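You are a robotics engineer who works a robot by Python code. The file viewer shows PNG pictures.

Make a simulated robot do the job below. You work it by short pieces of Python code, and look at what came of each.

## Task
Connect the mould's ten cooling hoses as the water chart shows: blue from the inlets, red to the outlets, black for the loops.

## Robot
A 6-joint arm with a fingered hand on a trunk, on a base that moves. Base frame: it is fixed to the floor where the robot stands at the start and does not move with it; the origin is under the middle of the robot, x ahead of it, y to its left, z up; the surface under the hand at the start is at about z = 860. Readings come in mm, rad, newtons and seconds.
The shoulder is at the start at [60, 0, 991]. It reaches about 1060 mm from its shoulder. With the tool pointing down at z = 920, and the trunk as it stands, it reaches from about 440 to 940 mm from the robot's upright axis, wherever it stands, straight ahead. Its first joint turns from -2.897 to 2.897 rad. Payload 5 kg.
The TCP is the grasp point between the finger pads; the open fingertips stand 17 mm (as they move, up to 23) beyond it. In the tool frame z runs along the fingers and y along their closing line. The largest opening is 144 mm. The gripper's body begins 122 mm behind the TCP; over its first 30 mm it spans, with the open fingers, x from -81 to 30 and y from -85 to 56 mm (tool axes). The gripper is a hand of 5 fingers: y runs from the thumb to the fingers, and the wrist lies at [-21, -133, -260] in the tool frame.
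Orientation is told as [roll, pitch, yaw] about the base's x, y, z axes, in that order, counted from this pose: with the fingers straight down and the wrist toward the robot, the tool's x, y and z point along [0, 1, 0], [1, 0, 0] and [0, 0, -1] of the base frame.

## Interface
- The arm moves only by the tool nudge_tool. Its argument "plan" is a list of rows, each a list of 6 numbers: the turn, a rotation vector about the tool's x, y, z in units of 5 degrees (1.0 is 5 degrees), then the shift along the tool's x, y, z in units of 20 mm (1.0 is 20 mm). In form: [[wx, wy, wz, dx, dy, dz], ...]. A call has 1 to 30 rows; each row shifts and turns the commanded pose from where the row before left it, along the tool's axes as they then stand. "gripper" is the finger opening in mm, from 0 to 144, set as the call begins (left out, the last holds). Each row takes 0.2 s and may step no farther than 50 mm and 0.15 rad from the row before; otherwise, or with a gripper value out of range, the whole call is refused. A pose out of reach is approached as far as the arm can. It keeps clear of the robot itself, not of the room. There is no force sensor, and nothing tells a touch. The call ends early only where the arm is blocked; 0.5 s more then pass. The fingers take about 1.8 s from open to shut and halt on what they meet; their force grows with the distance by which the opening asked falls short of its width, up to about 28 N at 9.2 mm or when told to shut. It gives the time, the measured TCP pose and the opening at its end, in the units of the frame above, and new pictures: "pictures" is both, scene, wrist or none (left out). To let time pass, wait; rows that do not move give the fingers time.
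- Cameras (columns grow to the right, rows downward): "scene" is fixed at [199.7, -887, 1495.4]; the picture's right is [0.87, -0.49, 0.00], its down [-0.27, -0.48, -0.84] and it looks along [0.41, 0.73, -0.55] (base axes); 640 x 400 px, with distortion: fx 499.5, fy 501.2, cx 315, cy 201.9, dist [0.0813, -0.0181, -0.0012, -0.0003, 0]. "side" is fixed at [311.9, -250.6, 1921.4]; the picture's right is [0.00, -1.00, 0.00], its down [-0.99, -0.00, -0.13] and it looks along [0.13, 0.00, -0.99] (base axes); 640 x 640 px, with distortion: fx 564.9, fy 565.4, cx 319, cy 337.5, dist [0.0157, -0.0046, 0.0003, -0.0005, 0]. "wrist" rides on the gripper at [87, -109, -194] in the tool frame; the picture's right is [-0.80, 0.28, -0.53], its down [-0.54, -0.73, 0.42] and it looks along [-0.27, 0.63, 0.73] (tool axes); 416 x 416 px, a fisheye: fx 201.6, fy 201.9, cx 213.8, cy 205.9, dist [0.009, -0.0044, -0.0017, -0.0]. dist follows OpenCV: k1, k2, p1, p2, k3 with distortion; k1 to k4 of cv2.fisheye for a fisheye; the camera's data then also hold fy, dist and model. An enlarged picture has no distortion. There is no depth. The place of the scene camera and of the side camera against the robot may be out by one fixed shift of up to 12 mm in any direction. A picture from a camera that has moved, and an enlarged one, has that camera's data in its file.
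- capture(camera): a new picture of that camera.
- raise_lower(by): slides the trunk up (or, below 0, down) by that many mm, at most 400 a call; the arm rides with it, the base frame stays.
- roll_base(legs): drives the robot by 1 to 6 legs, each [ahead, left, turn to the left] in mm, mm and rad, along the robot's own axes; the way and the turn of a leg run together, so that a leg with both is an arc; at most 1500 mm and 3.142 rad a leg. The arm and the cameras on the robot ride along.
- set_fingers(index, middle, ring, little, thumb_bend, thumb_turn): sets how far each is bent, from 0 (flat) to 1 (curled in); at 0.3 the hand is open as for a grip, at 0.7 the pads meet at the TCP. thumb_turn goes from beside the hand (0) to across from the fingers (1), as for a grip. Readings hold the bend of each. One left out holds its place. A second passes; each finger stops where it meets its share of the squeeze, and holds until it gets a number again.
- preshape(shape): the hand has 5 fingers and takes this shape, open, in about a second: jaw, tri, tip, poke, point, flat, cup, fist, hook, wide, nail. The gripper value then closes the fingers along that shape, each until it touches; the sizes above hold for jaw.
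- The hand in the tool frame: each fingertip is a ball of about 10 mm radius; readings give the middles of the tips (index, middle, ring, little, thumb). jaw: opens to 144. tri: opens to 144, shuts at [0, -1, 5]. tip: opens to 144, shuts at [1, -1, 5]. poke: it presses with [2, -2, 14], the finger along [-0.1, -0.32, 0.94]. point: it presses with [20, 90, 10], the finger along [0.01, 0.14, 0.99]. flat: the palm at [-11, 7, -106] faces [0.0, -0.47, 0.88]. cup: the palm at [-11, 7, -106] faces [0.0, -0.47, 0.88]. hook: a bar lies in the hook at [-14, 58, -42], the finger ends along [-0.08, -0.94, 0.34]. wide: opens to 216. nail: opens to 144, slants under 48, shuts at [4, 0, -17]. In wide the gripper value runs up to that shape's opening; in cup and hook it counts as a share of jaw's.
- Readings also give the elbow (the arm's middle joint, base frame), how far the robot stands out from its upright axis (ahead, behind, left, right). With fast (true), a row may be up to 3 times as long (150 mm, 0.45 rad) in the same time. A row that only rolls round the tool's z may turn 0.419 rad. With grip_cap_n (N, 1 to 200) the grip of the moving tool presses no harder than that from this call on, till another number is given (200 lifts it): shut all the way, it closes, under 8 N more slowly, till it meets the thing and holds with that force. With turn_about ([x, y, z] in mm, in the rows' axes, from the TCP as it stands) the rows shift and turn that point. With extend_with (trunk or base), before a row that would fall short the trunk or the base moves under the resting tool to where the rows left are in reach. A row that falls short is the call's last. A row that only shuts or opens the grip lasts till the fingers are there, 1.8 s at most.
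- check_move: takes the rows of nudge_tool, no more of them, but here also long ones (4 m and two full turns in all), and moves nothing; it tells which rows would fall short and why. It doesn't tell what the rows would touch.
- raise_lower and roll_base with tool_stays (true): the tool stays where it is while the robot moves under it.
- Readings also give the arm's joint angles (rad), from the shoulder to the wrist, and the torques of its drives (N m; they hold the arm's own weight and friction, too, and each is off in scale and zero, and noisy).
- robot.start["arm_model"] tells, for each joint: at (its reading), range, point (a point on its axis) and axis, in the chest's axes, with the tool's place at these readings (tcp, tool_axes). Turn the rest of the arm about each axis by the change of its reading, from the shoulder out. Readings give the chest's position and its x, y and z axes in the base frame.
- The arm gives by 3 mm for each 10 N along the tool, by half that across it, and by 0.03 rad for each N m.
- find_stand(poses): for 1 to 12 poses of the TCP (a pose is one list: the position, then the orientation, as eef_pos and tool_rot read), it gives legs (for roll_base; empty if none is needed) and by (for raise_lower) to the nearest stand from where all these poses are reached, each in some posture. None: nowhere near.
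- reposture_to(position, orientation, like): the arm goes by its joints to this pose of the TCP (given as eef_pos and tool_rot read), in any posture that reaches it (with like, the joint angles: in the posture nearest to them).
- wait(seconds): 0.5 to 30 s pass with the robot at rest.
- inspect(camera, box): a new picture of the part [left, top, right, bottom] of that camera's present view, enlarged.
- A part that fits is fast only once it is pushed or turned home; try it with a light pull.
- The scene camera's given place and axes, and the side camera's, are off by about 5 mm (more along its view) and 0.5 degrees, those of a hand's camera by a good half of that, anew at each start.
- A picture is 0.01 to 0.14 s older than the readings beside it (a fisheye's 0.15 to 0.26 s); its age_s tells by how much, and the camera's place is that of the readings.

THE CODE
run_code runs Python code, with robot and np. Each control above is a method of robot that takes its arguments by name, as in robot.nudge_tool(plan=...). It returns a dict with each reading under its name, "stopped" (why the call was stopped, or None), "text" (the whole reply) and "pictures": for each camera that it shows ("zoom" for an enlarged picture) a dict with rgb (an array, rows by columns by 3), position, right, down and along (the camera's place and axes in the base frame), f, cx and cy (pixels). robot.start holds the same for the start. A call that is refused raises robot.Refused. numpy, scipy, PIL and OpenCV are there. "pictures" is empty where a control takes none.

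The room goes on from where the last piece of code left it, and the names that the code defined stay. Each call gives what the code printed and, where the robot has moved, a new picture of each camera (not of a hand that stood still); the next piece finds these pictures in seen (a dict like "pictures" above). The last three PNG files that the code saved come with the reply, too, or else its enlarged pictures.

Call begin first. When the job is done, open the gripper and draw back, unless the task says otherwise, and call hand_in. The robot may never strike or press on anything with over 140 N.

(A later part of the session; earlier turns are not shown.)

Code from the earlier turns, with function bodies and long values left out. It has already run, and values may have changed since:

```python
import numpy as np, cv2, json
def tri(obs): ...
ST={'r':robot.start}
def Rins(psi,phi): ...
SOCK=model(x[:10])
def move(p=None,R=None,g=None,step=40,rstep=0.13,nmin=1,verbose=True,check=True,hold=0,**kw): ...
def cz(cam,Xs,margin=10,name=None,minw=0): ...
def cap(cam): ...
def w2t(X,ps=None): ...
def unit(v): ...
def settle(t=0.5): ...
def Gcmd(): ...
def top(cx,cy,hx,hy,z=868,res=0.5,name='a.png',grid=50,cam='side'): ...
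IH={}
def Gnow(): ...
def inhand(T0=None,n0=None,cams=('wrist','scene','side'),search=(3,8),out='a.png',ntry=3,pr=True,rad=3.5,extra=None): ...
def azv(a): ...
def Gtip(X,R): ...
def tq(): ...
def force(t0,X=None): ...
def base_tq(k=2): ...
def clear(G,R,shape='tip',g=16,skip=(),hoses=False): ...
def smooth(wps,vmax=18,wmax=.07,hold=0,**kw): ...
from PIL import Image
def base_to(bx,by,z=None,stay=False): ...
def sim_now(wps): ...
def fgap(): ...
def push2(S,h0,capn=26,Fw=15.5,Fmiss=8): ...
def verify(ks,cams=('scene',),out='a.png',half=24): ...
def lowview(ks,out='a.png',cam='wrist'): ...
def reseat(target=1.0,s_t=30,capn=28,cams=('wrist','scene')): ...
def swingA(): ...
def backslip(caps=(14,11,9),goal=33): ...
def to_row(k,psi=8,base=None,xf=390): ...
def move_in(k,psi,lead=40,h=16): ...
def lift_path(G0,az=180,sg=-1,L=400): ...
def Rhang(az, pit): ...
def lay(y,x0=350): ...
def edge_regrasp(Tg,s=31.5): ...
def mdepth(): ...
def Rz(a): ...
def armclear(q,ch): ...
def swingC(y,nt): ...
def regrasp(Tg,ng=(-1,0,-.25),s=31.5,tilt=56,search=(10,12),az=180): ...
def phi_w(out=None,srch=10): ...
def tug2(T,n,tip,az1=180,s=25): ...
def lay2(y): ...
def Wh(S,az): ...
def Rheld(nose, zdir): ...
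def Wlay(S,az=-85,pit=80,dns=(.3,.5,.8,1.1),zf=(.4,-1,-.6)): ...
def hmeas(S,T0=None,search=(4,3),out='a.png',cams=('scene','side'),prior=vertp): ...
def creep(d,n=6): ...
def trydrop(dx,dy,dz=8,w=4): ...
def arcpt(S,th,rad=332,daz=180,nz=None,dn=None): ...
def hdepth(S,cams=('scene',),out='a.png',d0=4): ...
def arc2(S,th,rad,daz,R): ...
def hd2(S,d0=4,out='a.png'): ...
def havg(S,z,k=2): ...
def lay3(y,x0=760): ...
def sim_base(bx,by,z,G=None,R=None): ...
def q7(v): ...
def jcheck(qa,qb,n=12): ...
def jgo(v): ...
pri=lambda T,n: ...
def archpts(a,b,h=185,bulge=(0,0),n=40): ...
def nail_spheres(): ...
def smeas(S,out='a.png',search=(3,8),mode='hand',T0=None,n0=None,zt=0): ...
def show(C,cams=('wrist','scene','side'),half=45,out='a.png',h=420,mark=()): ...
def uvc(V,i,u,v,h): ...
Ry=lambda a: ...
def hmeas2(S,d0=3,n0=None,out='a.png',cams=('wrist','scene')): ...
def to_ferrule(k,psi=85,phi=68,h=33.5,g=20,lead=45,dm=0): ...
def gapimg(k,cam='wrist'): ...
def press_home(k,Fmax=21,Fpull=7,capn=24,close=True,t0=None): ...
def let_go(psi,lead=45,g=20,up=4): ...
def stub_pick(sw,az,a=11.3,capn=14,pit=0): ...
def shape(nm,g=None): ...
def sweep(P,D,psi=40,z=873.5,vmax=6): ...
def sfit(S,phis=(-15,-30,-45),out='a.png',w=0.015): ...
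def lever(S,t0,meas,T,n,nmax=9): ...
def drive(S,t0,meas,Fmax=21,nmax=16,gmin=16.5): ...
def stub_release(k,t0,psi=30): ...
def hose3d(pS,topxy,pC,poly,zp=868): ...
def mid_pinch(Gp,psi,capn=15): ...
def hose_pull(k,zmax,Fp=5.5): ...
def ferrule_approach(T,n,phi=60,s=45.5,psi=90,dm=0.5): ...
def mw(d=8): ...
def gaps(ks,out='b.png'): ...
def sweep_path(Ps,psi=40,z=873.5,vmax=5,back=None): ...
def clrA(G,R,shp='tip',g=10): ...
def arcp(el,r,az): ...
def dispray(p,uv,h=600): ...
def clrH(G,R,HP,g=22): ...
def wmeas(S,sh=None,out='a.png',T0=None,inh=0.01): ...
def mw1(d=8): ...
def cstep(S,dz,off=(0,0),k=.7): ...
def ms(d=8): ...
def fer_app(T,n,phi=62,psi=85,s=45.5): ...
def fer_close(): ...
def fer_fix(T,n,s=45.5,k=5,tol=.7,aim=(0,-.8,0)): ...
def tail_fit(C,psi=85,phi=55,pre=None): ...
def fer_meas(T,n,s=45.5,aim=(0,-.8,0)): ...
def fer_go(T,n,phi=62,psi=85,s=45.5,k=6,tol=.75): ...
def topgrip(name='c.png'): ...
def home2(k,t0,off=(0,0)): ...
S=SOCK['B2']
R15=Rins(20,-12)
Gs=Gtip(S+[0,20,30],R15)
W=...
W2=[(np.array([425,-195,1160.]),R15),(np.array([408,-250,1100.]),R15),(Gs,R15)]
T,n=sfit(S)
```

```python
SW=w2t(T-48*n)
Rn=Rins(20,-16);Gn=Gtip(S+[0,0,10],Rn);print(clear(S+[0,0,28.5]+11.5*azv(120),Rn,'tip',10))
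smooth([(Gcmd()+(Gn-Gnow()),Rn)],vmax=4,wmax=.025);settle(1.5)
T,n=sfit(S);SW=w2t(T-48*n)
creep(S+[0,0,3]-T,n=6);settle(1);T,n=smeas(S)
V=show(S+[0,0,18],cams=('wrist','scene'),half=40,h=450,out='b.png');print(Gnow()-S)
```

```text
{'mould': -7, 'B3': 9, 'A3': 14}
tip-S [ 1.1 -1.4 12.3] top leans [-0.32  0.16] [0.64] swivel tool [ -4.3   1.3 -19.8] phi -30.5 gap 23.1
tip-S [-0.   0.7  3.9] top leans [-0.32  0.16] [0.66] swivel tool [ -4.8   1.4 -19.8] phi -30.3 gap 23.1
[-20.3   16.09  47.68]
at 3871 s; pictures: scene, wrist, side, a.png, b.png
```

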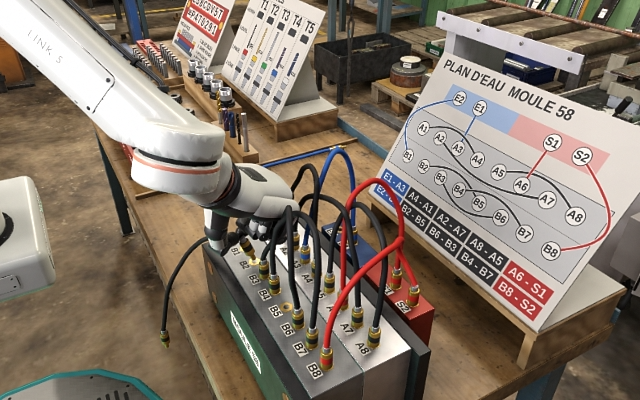

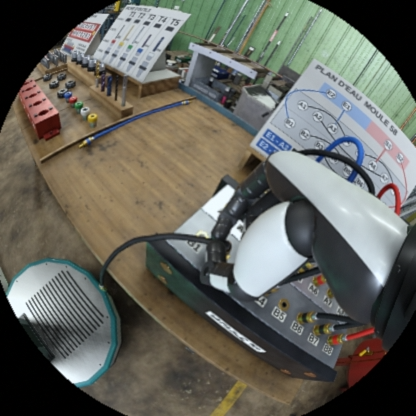

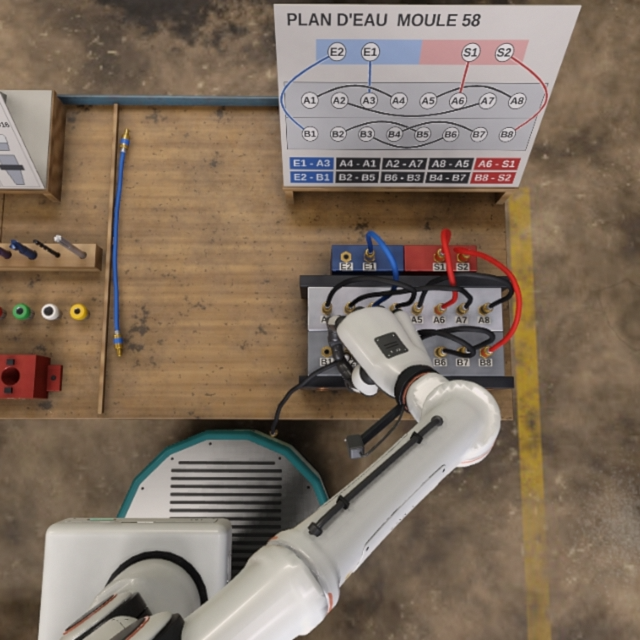

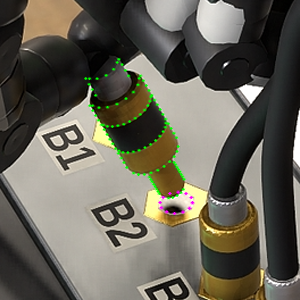

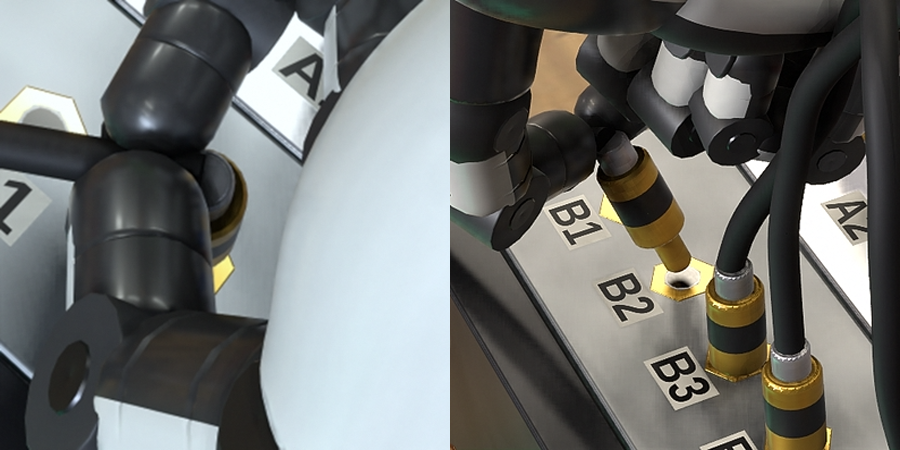

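```python
creep([0,-.5,-2.2],n=2);settle(.6);t0=base_tq();T,n=smeas(S)
creep(np.r_[(S-T)[:2]*.7+[.8,-.4],S[2]-T[2]-2.9],n=4);settle(.6);print(np.round(force(t0),1))
T,n=smeas(S,mode='hole',search=(3,8),T0=S+[0,0,-3])
V=show(S+[0,0,14],cams=('scene',),half=30,h=500,out='b.png');print(Gnow()-S)
```

```text
tip-S [ 0.4 -0.1  2.5] top leans [-0.32  0.15] [0.65] swivel tool [ -5.    1.4 -19.8] phi -30.0 gap 23.1
[-1.   1.   1.7]
tip-S [ 0.1 -0.  -2.1] top leans [-0.3   0.15] [0.65] swivel tool [ -4.2   1.5 -20.3] phi -29.1 gap 23.1
[-19.25  14.42  41.38]
at 3874 s; pictures: scene, wrist, side, a.png, b.png
```

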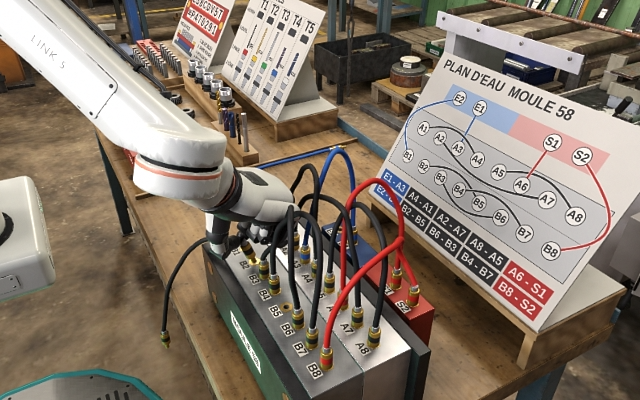

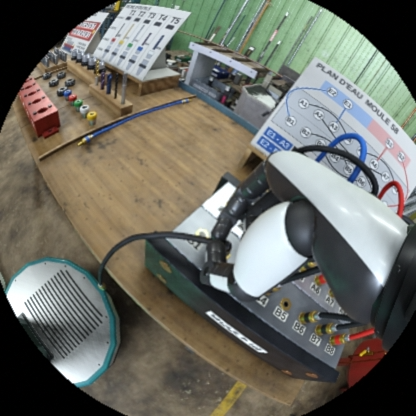

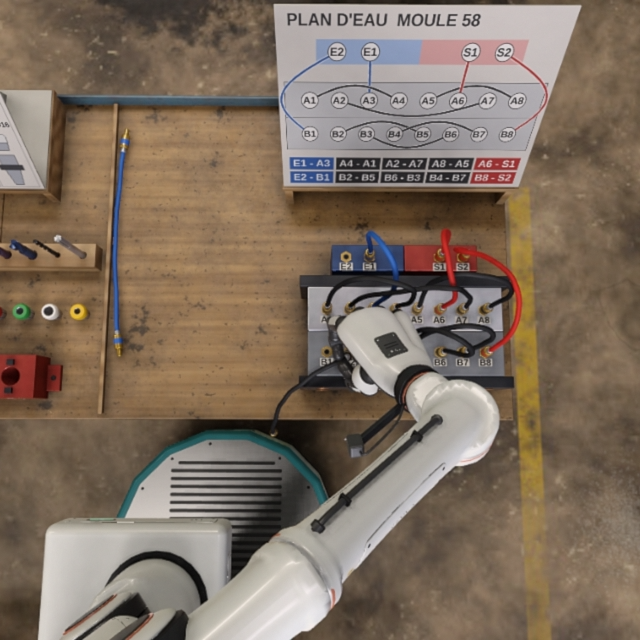

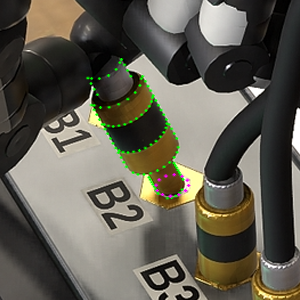

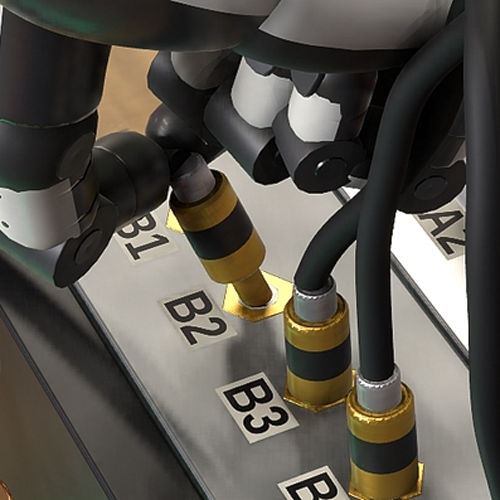

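```python
T,n=lever(S,t0,lambda:smeas(S,mode='hole',search=(3,8),T0=S+[0,0,-4]),T,n)
V=show(S+[0,0,14],cams=('wrist','scene'),half=40,h=450,out='b.png');print(Gnow()-S)
```

```text
F [-2.3  3.9  6.2] G [-13.8  12.9  39.5] tip-S [ 0.   0.  -2.1] top leans [-0.25  0.06] [0.64] swivel tool [ -5.   -2.1 -24. ] phi -22.7 gap 22.6
F [-2.6  4.4  4. ] G [-11.6  12.   38.9] tip-S [ 0.   0.  -2.5] top leans [-0.15  0.02] [0.6] swivel tool [ -6.3  -0.1 -25.6] phi -18.9 gap 22.6
F [-2.4  4.2  2.3] G [-6.4 11.2 36.5] tip-S [ 0.1 -0.2 -6.3] top leans [-0.04  0.06] [0.57] swivel tool [ -4.3   0.7 -24.1] phi -18.9 gap 22.6
F [-2.7  6.   4.7] G [-5.6 11.8 36.2] tip-S [ 0.1 -0.1 -6.4] top leans [-0.03  0.04] [0.56] swivel tool [ -5.7   0.3 -25. ] phi -17.5 gap 22.3
F [-3.5  7.4  6.2] G [-4.4 10.2 36.5] tip-S [ 0.2  0.2 -6.6] top leans [-0.03 -0.04] [0.49] swivel tool [ -7.2  -1.4 -24.8] phi -13.2 gap 22.3
F [-4.1  5.8  7.8] G [-3.  11.3 34.2] tip-S [ 0.1  0.2 -7.1] top leans [-0.   -0.04] [0.47] swivel tool [ -7.4  -2.  -26.8] phi -12.8 gap 22.3
[-3.05 11.28 34.21]
at 3883 s; pictures: scene, wrist, side, a.png, b.png
```

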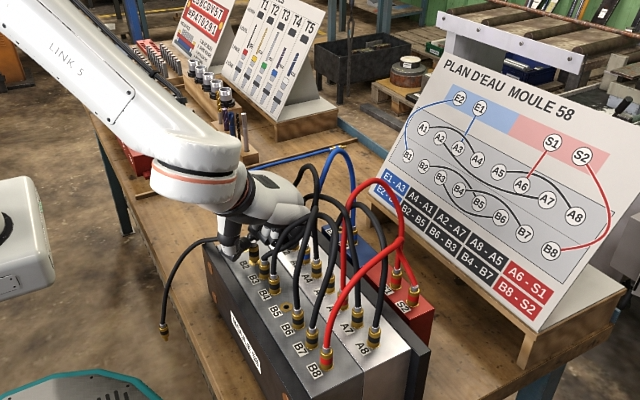

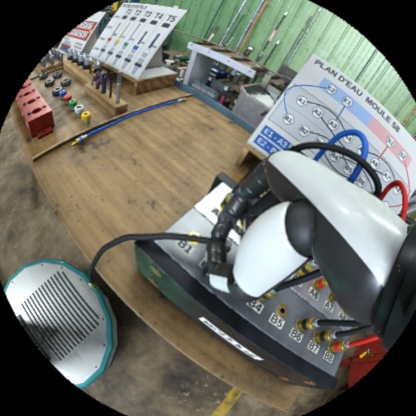

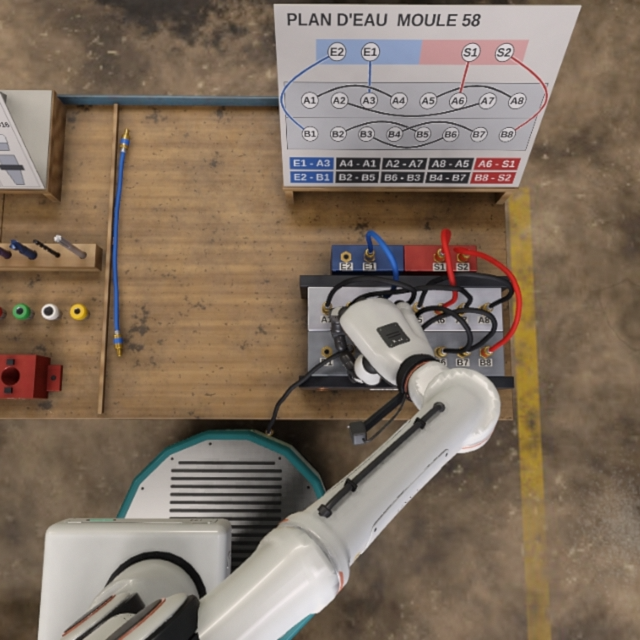

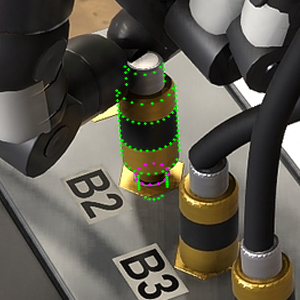

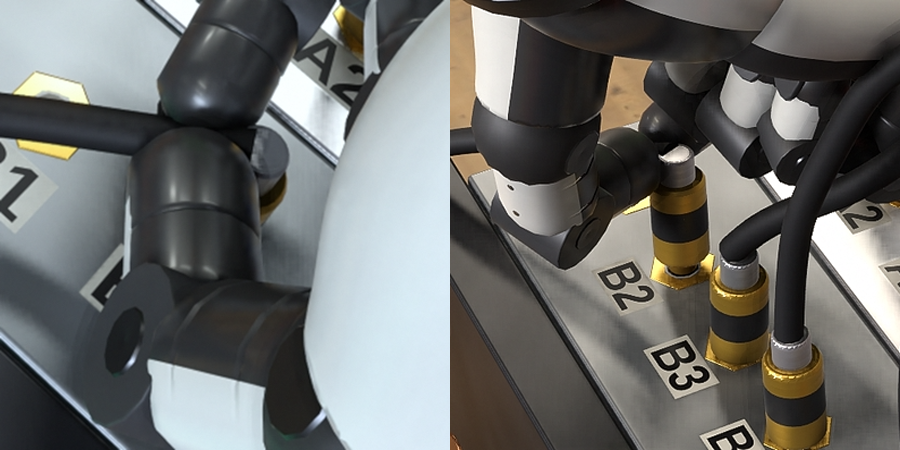

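```python
F0=force(t0);tq0=tq()
smooth([(Gcmd()+[-.8,0,0],Rins(20,-8))],vmax=3,wmax=.02);settle(.6);print(np.round(F0,1),np.round(force(t0),1),np.round(Gnow()-S,1),fgap());T,n=ms()
V=show(S+[0,0,14],cams=('wrist','scene'),half=40,h=450,out='b.png')
```

```text
[-4.1  5.8  7.8] [-4.4  5.6  5.2] [-4.8 11.5 33.3] 23.639162421710296
tip-S [ 0.  -0.1 -9. ] leans [0.   0.01] [0.47] gap 23.6
at 3886 s; pictures: scene, wrist, side, a.png, b.png
```

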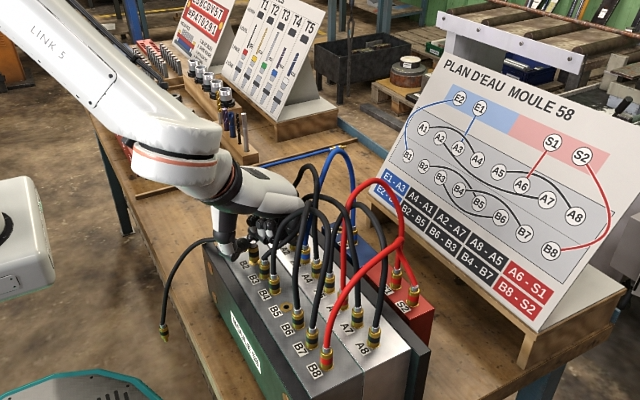

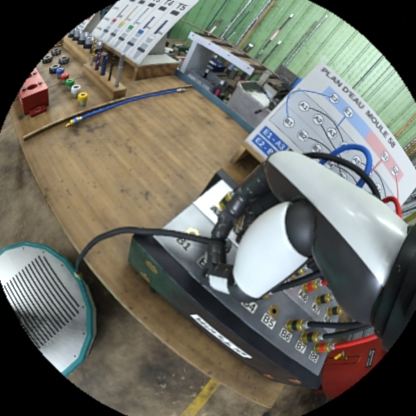

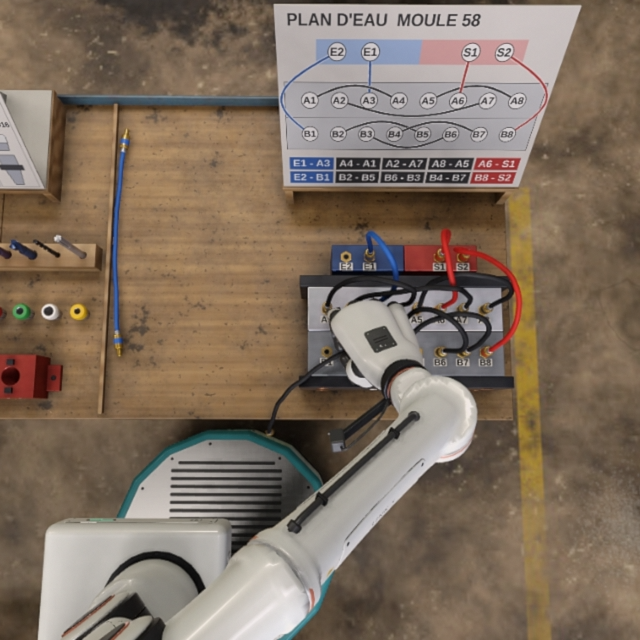

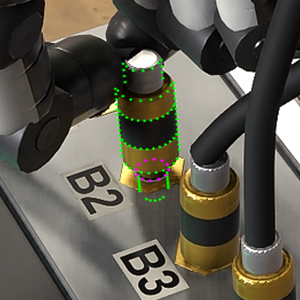

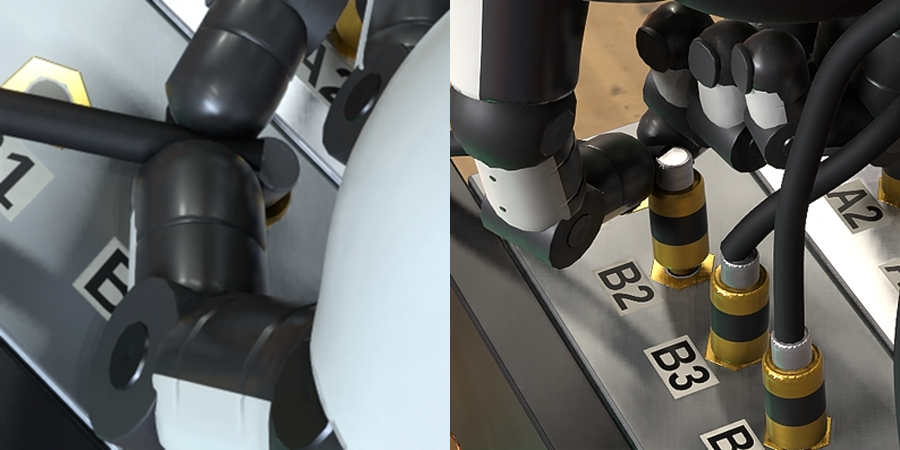

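```python
T,n=drive(S,t0,ms,nmax=10,gmin=16)
V=show(S+[0,0,14],cams=('wrist','scene'),half=40,h=450,out='b.png');print(Gnow()-S)
```

```text
F [-3.6  7.4 10.4] G [-6.6 12.2 33.7] tip-S [ 0.  -0.  -9.1] leans [0. 0.] [0.47] gap 23.2
F [-2.7  6.9 12.4] G [-6.5 12.  33.4] tip-S [-0.   0.  -9.2] leans [ 0. -0.] [0.47] gap 23.2
F [-2.6  6.8 13.9] G [-5.4 12.1 33.2] tip-S [-0.   0.  -9.8] leans [ 0.01 -0.  ] [0.47] gap 23.2
F [-1.9  3.9 12. ] G [-4.8 10.4 30. ] tip-S [ -0.2   0.  -11.6] leans [ 0.02 -0.  ] [0.44] gap 23.2
F [-1.4  3.9 12.5] G [-5.  12.2 29. ] tip-S [ -0.1  -0.  -13.3] leans [0.01 0.  ] [0.44] gap 23.2
F [-2.2  4.6 15.9] G [-4.5 11.  27.4] tip-S [ -0.2  -0.1 -14.1] leans [0.02 0.01] [0.45] gap 23.9
F [-2.9  4.  16.8] G [-5.  11.6 28.2] tip-S [ -0.1  -0.  -14.3] leans [0.01 0.  ] [0.45] gap 23.1
F [-2.8  5.7 19.8] G [-5.3 10.7 26.3] tip-S [ -0.1  -0.  -14.1] leans [0.01 0.  ] [0.45] gap 21.1
[-5.31 10.67 26.26]
at 3897 s; pictures: scene, wrist, side, a.png, b.png
```

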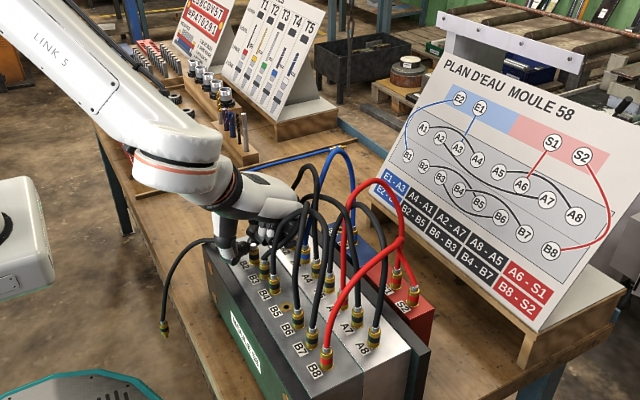

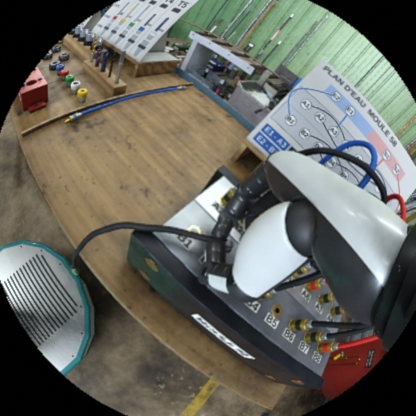

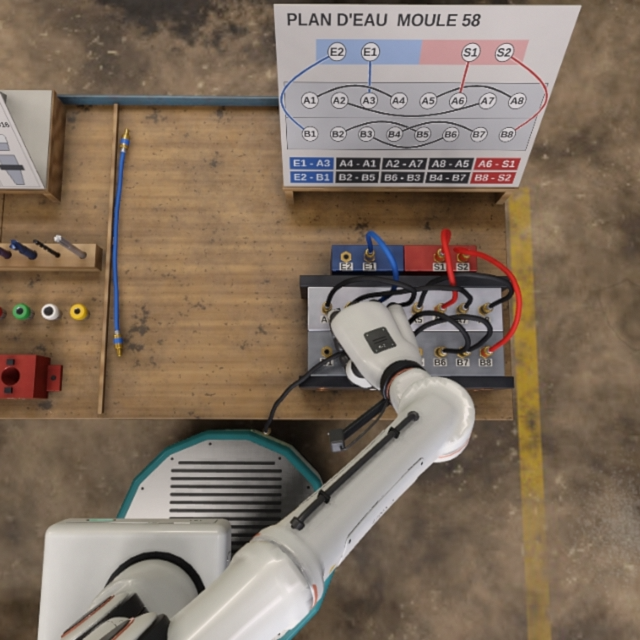

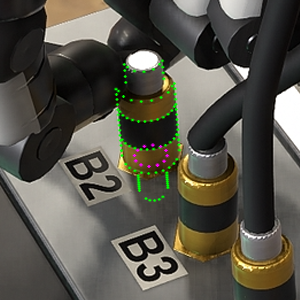

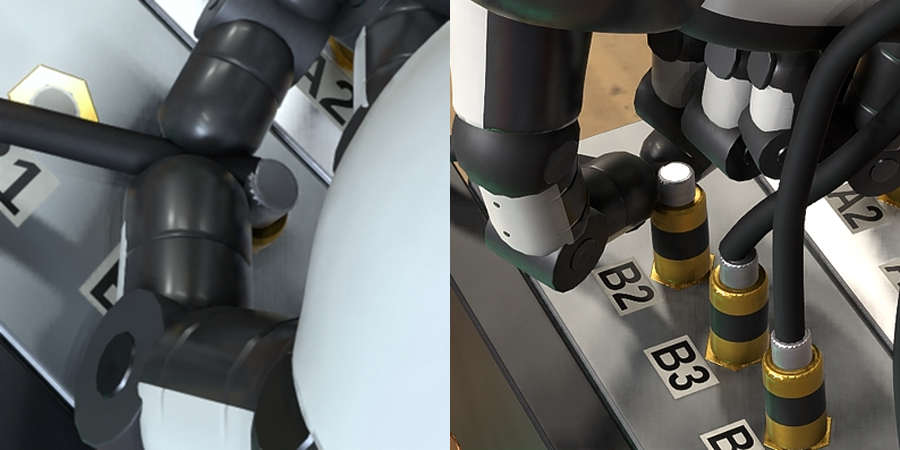

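```python
stub_release('B2',t0,psi=20)
W=[(np.array([350,-260,1200.]),Rins(35,5))];assert sim_now(W);smooth(W,vmax=20);shape('tip',26)
base_to(-235,120,1175);settle(4)
pC=cz('scene',[[260,-130,700],[430,-400,1160],[260,-300,980],[340,-130,860]],10,name='b.png')
pS=top(370,-260,130,160,z=868,res=.5)
```

```text
sim margin 0.47 s6 1.23 [ 0.91  0.07  1.93 -2.08 -1.23  1.88]
sim margin 0.30 s6 1.41 [ 0.96 -0.1   1.89 -2.   -1.59  1.85]
base [-236.8, 119.7, 0.002] None [0.969, -0.087, 0.0, 1.873, -1.99, -1.606, 1.861]
chest [-237.4, 119.7, 1173.9] G [ 170.15 -147.09 1216.83] q [ 0.97 -0.09  1.87 -1.99 -1.61  1.86]
at 3919 s; pictures: scene, wrist, side, b.png, a.png
```

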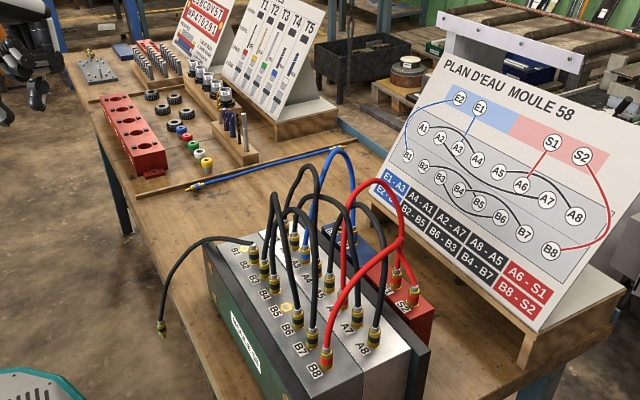

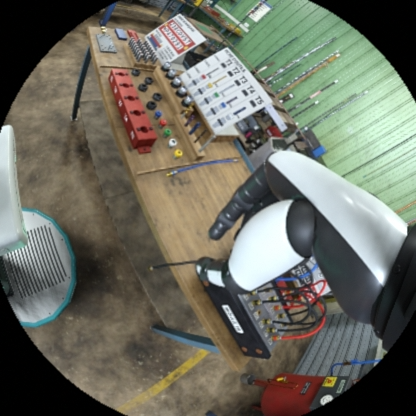

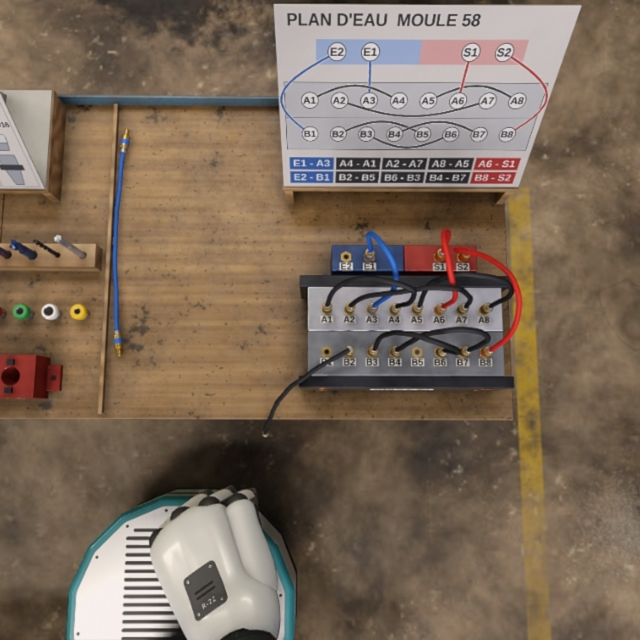

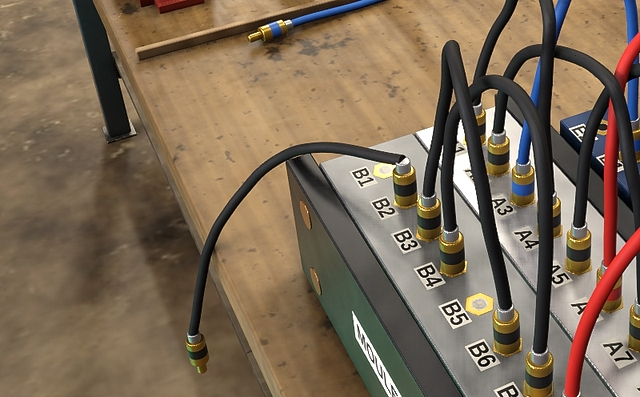

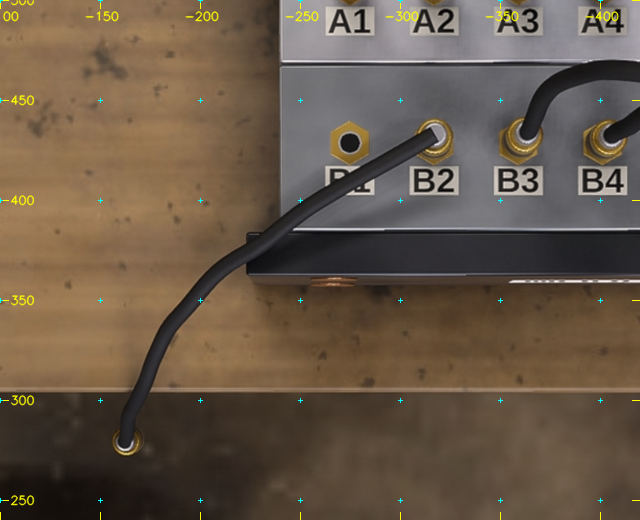

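```python
ps=cap('side');C,e=tri([(ps,(265.5,433)),(pC,(197,353))]);print(C,e)
base_to(-250,240,1175)
T,n=tail_fit(C,pre=(np.array([150,-100,950.]),Rins(70,40)))
```

```text
[ 274.22 -153.12  741.42] [0.1, 0.1]
base [-248.1, 238.4, 0.002] None [0.969, -0.087, 0.0, 1.873, -1.99, -1.606, 1.862]
chest [-248.5, 238.0, 1174.6] G [ 156.05  -28.8  1215.73] q [ 0.97 -0.09  1.87 -1.99 -1.61  1.86]
sim margin 0.33 s6 1.23 [ 1.21  1.11  1.46 -1.72 -1.7  -0.16]
wrist only [ 277.15 -151.2   718.04] [ 0.01 -0.   -1.  ] ([0.56, 0.53], [0.4, 0.4])
at 3931 s; pictures: scene, wrist, side, a.png
```

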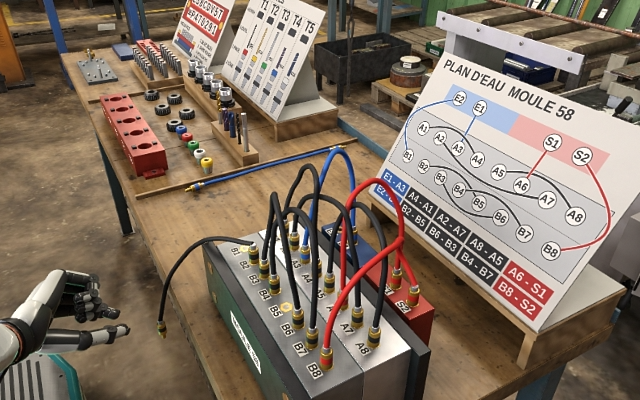

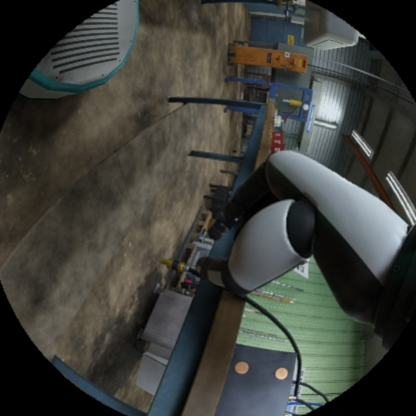

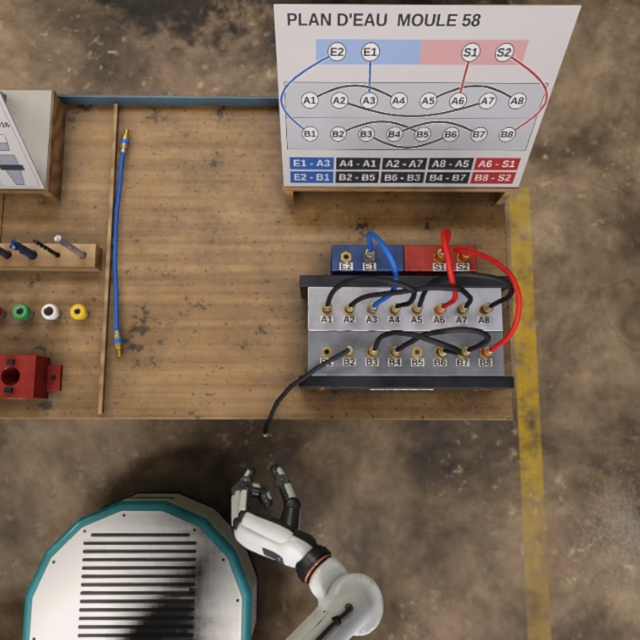

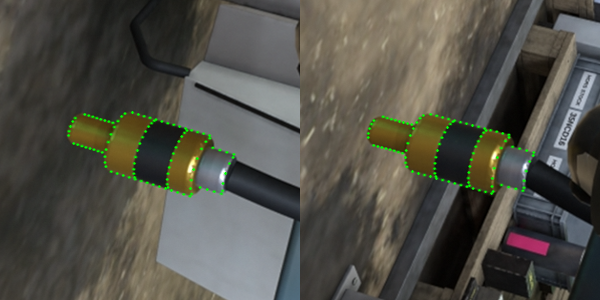

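```python
V=fer_go(T+[-1,0,0],n,phi=64,k=0,s=44.8)
T,n=inhand(T0=T,n0=n,cams=('wrist','scene'),search=(2,4));topgrip()
```

```text
sim margin 0.83 s6 1.58 [ 1.15  1.23  1.5  -1.42 -1.58 -0.4 ]
off [1.54 0.63 2.02] [0.59]
tip [ 275.27 -151.12  716.98] n [ 0. -0. -1.] ([0.59, 0.19], [0.1, 0.2]) | tool T [42.97 -1.97 25.13] n [ 0.9  -0.    0.43] phi 64.3 s 46.9 off [-0.1  -0.73  0.2 ] w 20.2
at 3937 s; pictures: scene, wrist, side, b.png, a.png, c.png
```

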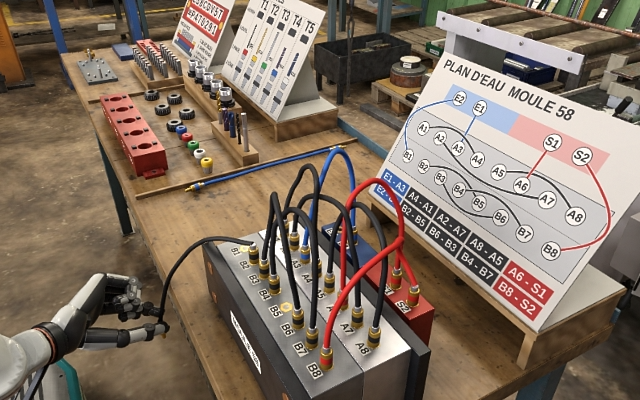

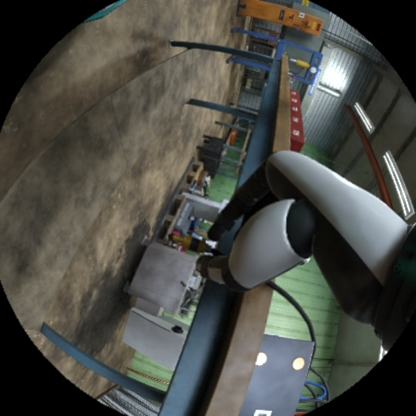

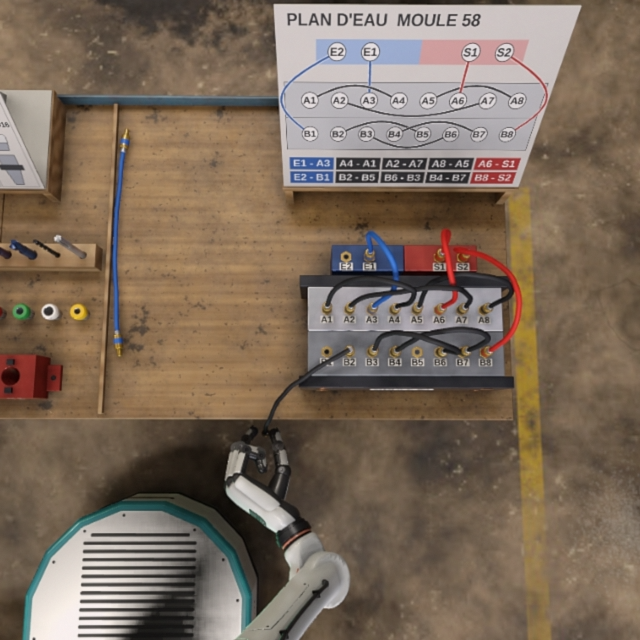

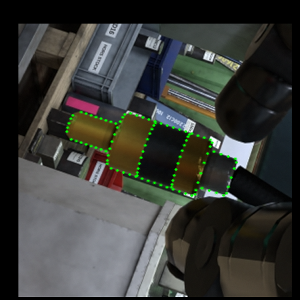

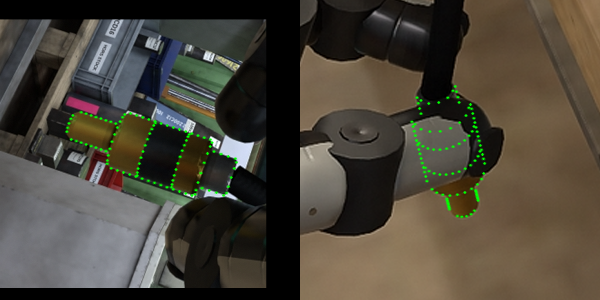

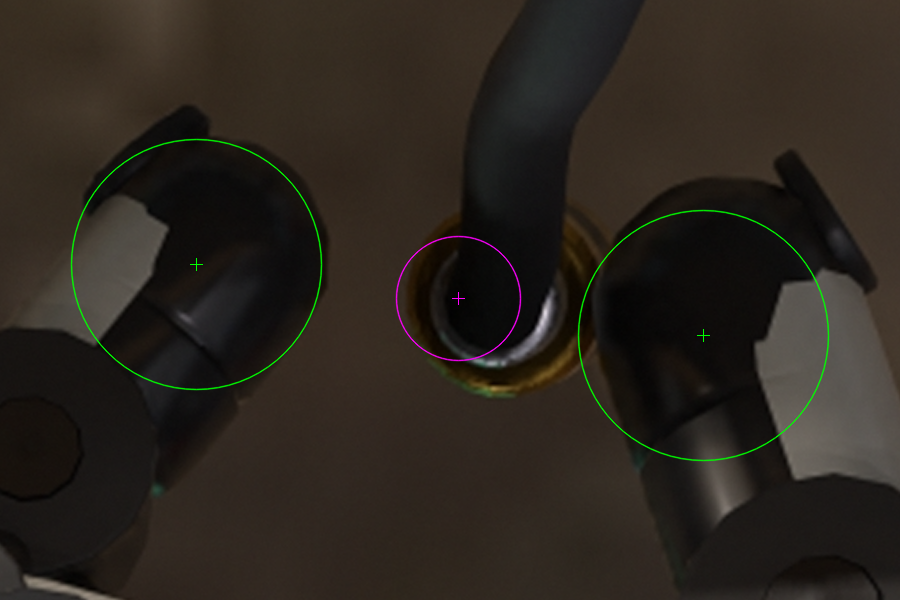

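```python
creep([-1.3,-1.4,-1.8],n=3);settle(1.2)
T,n=inhand(T0=T,n0=n,cams=('wrist','scene'),search=(2,4));topgrip()
```

```text
tip [ 275.32 -151.75  715.79] n [-0.03 -0.02 -1.  ] ([0.62, 0.2], [0.3, 0.9]) | tool T [40.95 -1.32 25.16] n [ 0.91 -0.02  0.4 ] phi 66.2 s 45.0 off [-1.05  0.74  2.42] w 20.2
at 3939 s; pictures: scene, wrist, side, a.png, c.png
```

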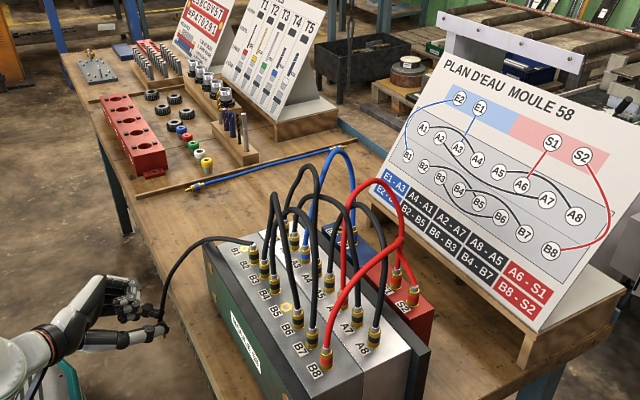

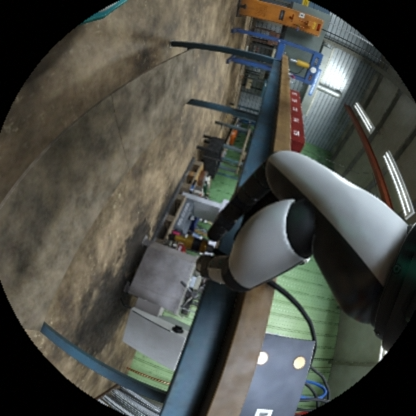

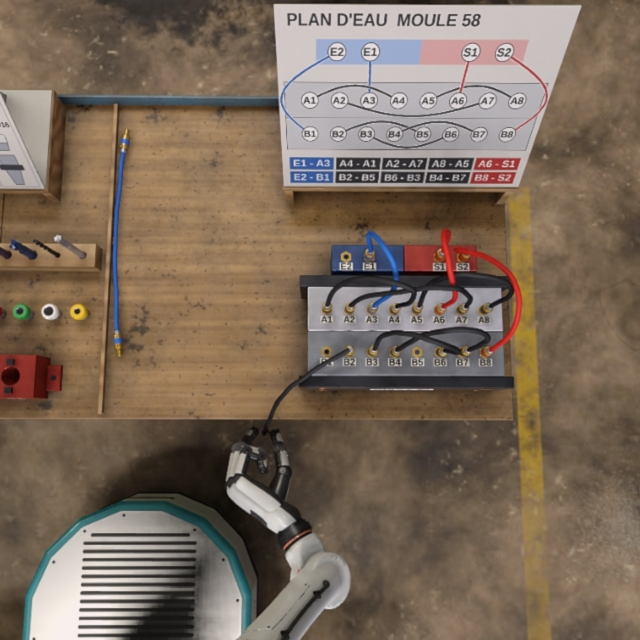

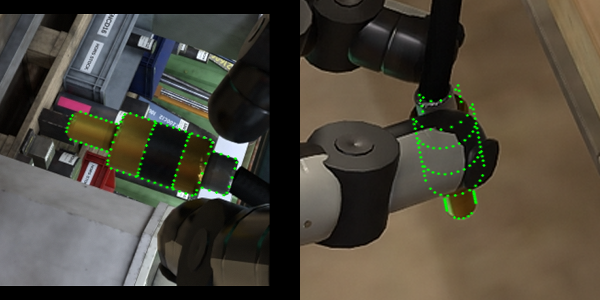

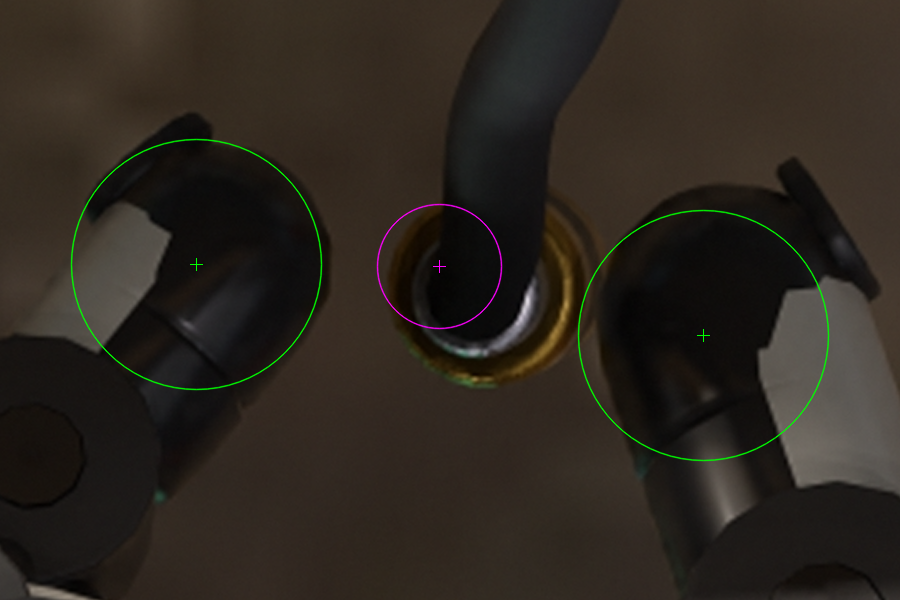

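```python
fer_close();settle(.5)
T,n=inhand(cams=('wrist','scene'),search=(3,8));topgrip();print(ST['r']['fingertips'])
```

```text
gap 25.922577032386265
tip [ 275.9  -155.36  714.25] n [-0.05 -0.08 -1.  ] ([0.49, 0.28], [0.3, 0.8]) | tool T [42.04 -4.86 26.67] n [ 0.92 -0.09  0.39] phi 66.8 s 46.1 off [-1.31  1.56  3.41] w 0.9
[[2.4, 11.2, 5.9], [-12.0, -2.7, -83.3], [-36.7, -6.8, -91.8], [-53.3, -7.5, -100.0], [-0.1, -16.2, 4.5]]
at 3942 s; pictures: scene, wrist, side, a.png, c.png
```

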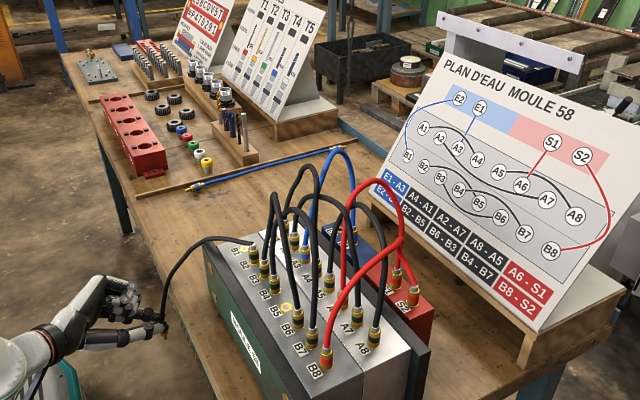

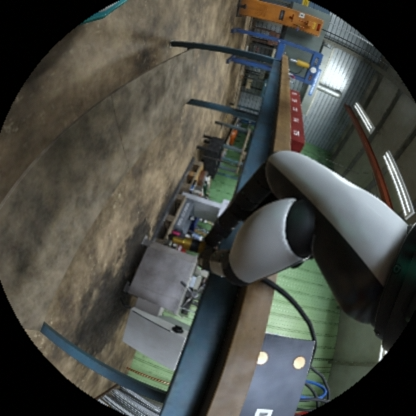

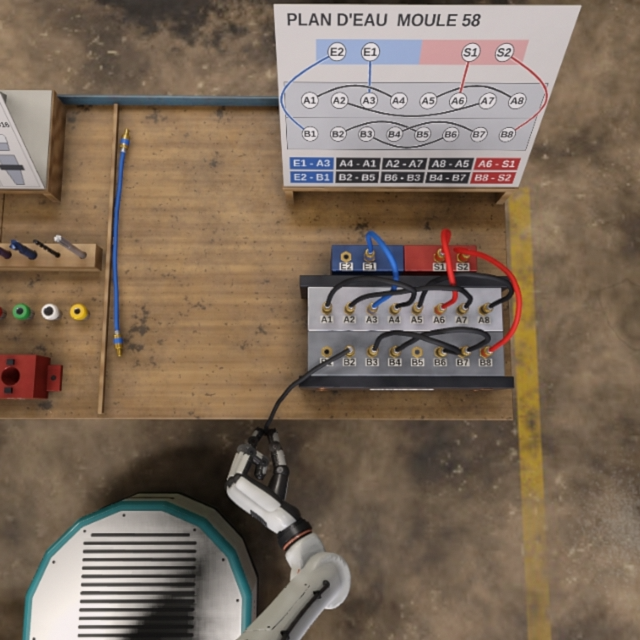

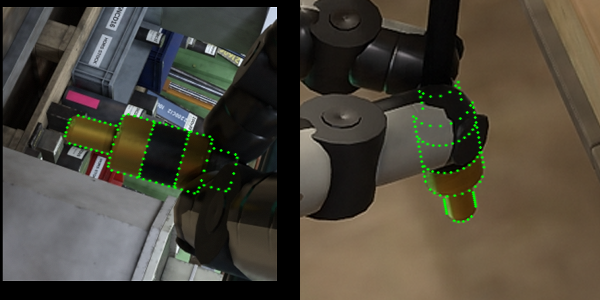

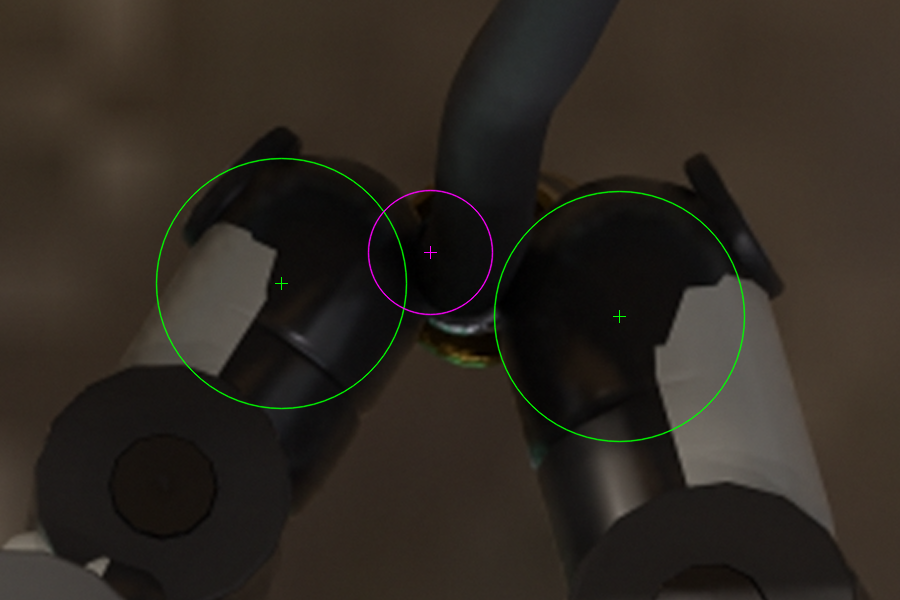

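```python
IH['n']=unit([.91,-.05,.41]);IH['T']=np.array([42.5,-4.5,24.])
W=[(Gcmd()+[-28,0,35],None),(np.array([215,-170,890.]),Rins(80,64)),(np.array([205,-220,1020.]),Rins(80,64))];assert sim_now(W);smooth(W,vmax=10,wmax=.05);settle(.5);print(fgap());assert fgap()>22
assert sim_base(-240,70,1175);base_to(-240,70,1175,stay=True)
W=[(np.array([235,-300,1130.]),Rins(85,64)),(np.array([275,-370,1210.]),Rins(88,66))];assert sim_now(W);smooth(W,vmax=10,wmax=.05);settle(.8);print(fgap())
V=show(S+[-10,0,70],cams=('scene','side','wrist'),half=90,h=450,out='b.png')
```

```text
sim margin 0.78 s6 1.60 [ 1.31  0.68  1.69 -1.44 -1.79  0.01]
17.57128339080558
Traceback (most recent call last):
  File "code470", line 2, in <module>
    W=[(Gcmd()+[-28,0,35],None),(np.array([215,-170,890.]),Rins(80,64)),(np.array([205,-220,1020.]),Rins(80,64))];assert sim_now(W);smooth(W,vmax=10,wmax=.05);settle(.5);print(fgap());assert fgap()>22
                                                                                                                                                                                               ^^^^^^^^^
AssertionError
at 3950 s; pictures: scene, wrist, side
```

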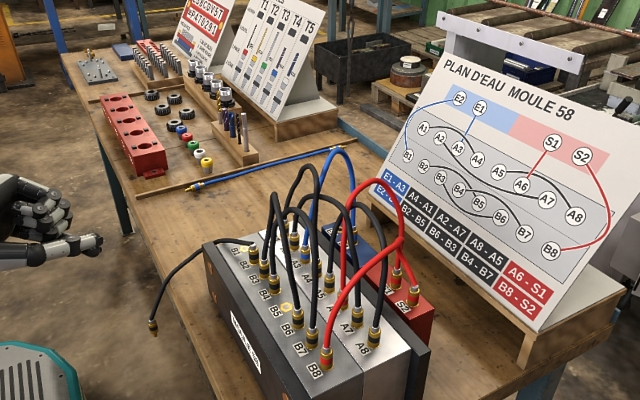

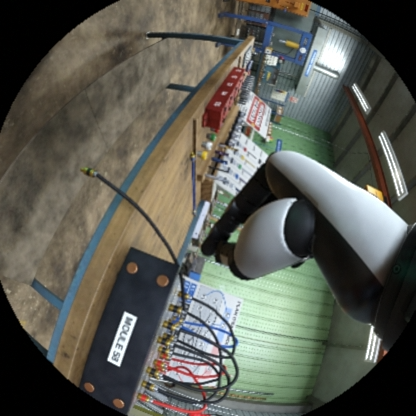

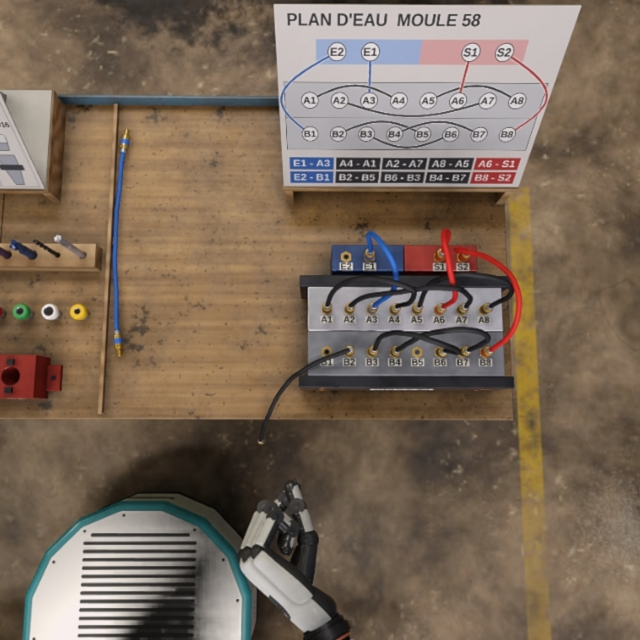

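```python
move(g=26,verbose=False,hold=3,grip_cap_n=200)
W=[(np.array([190,-200,1130.]),Rins(60,25))];assert sim_now(W);smooth(W,vmax=22,wmax=.08);settle(6)
pC=cz('scene',[[250,-130,740],[430,-360,1060],[260,-300,980],[340,-130,860]],10,name='b.png')
pS=top(340,-230,110,130,z=868,res=.4)
```

```text
sim margin 0.75 s6 1.60 [ 1.14  0.35  1.59 -1.88 -1.64  1.07]
at 3961 s; pictures: scene, wrist, side, b.png, a.png
```

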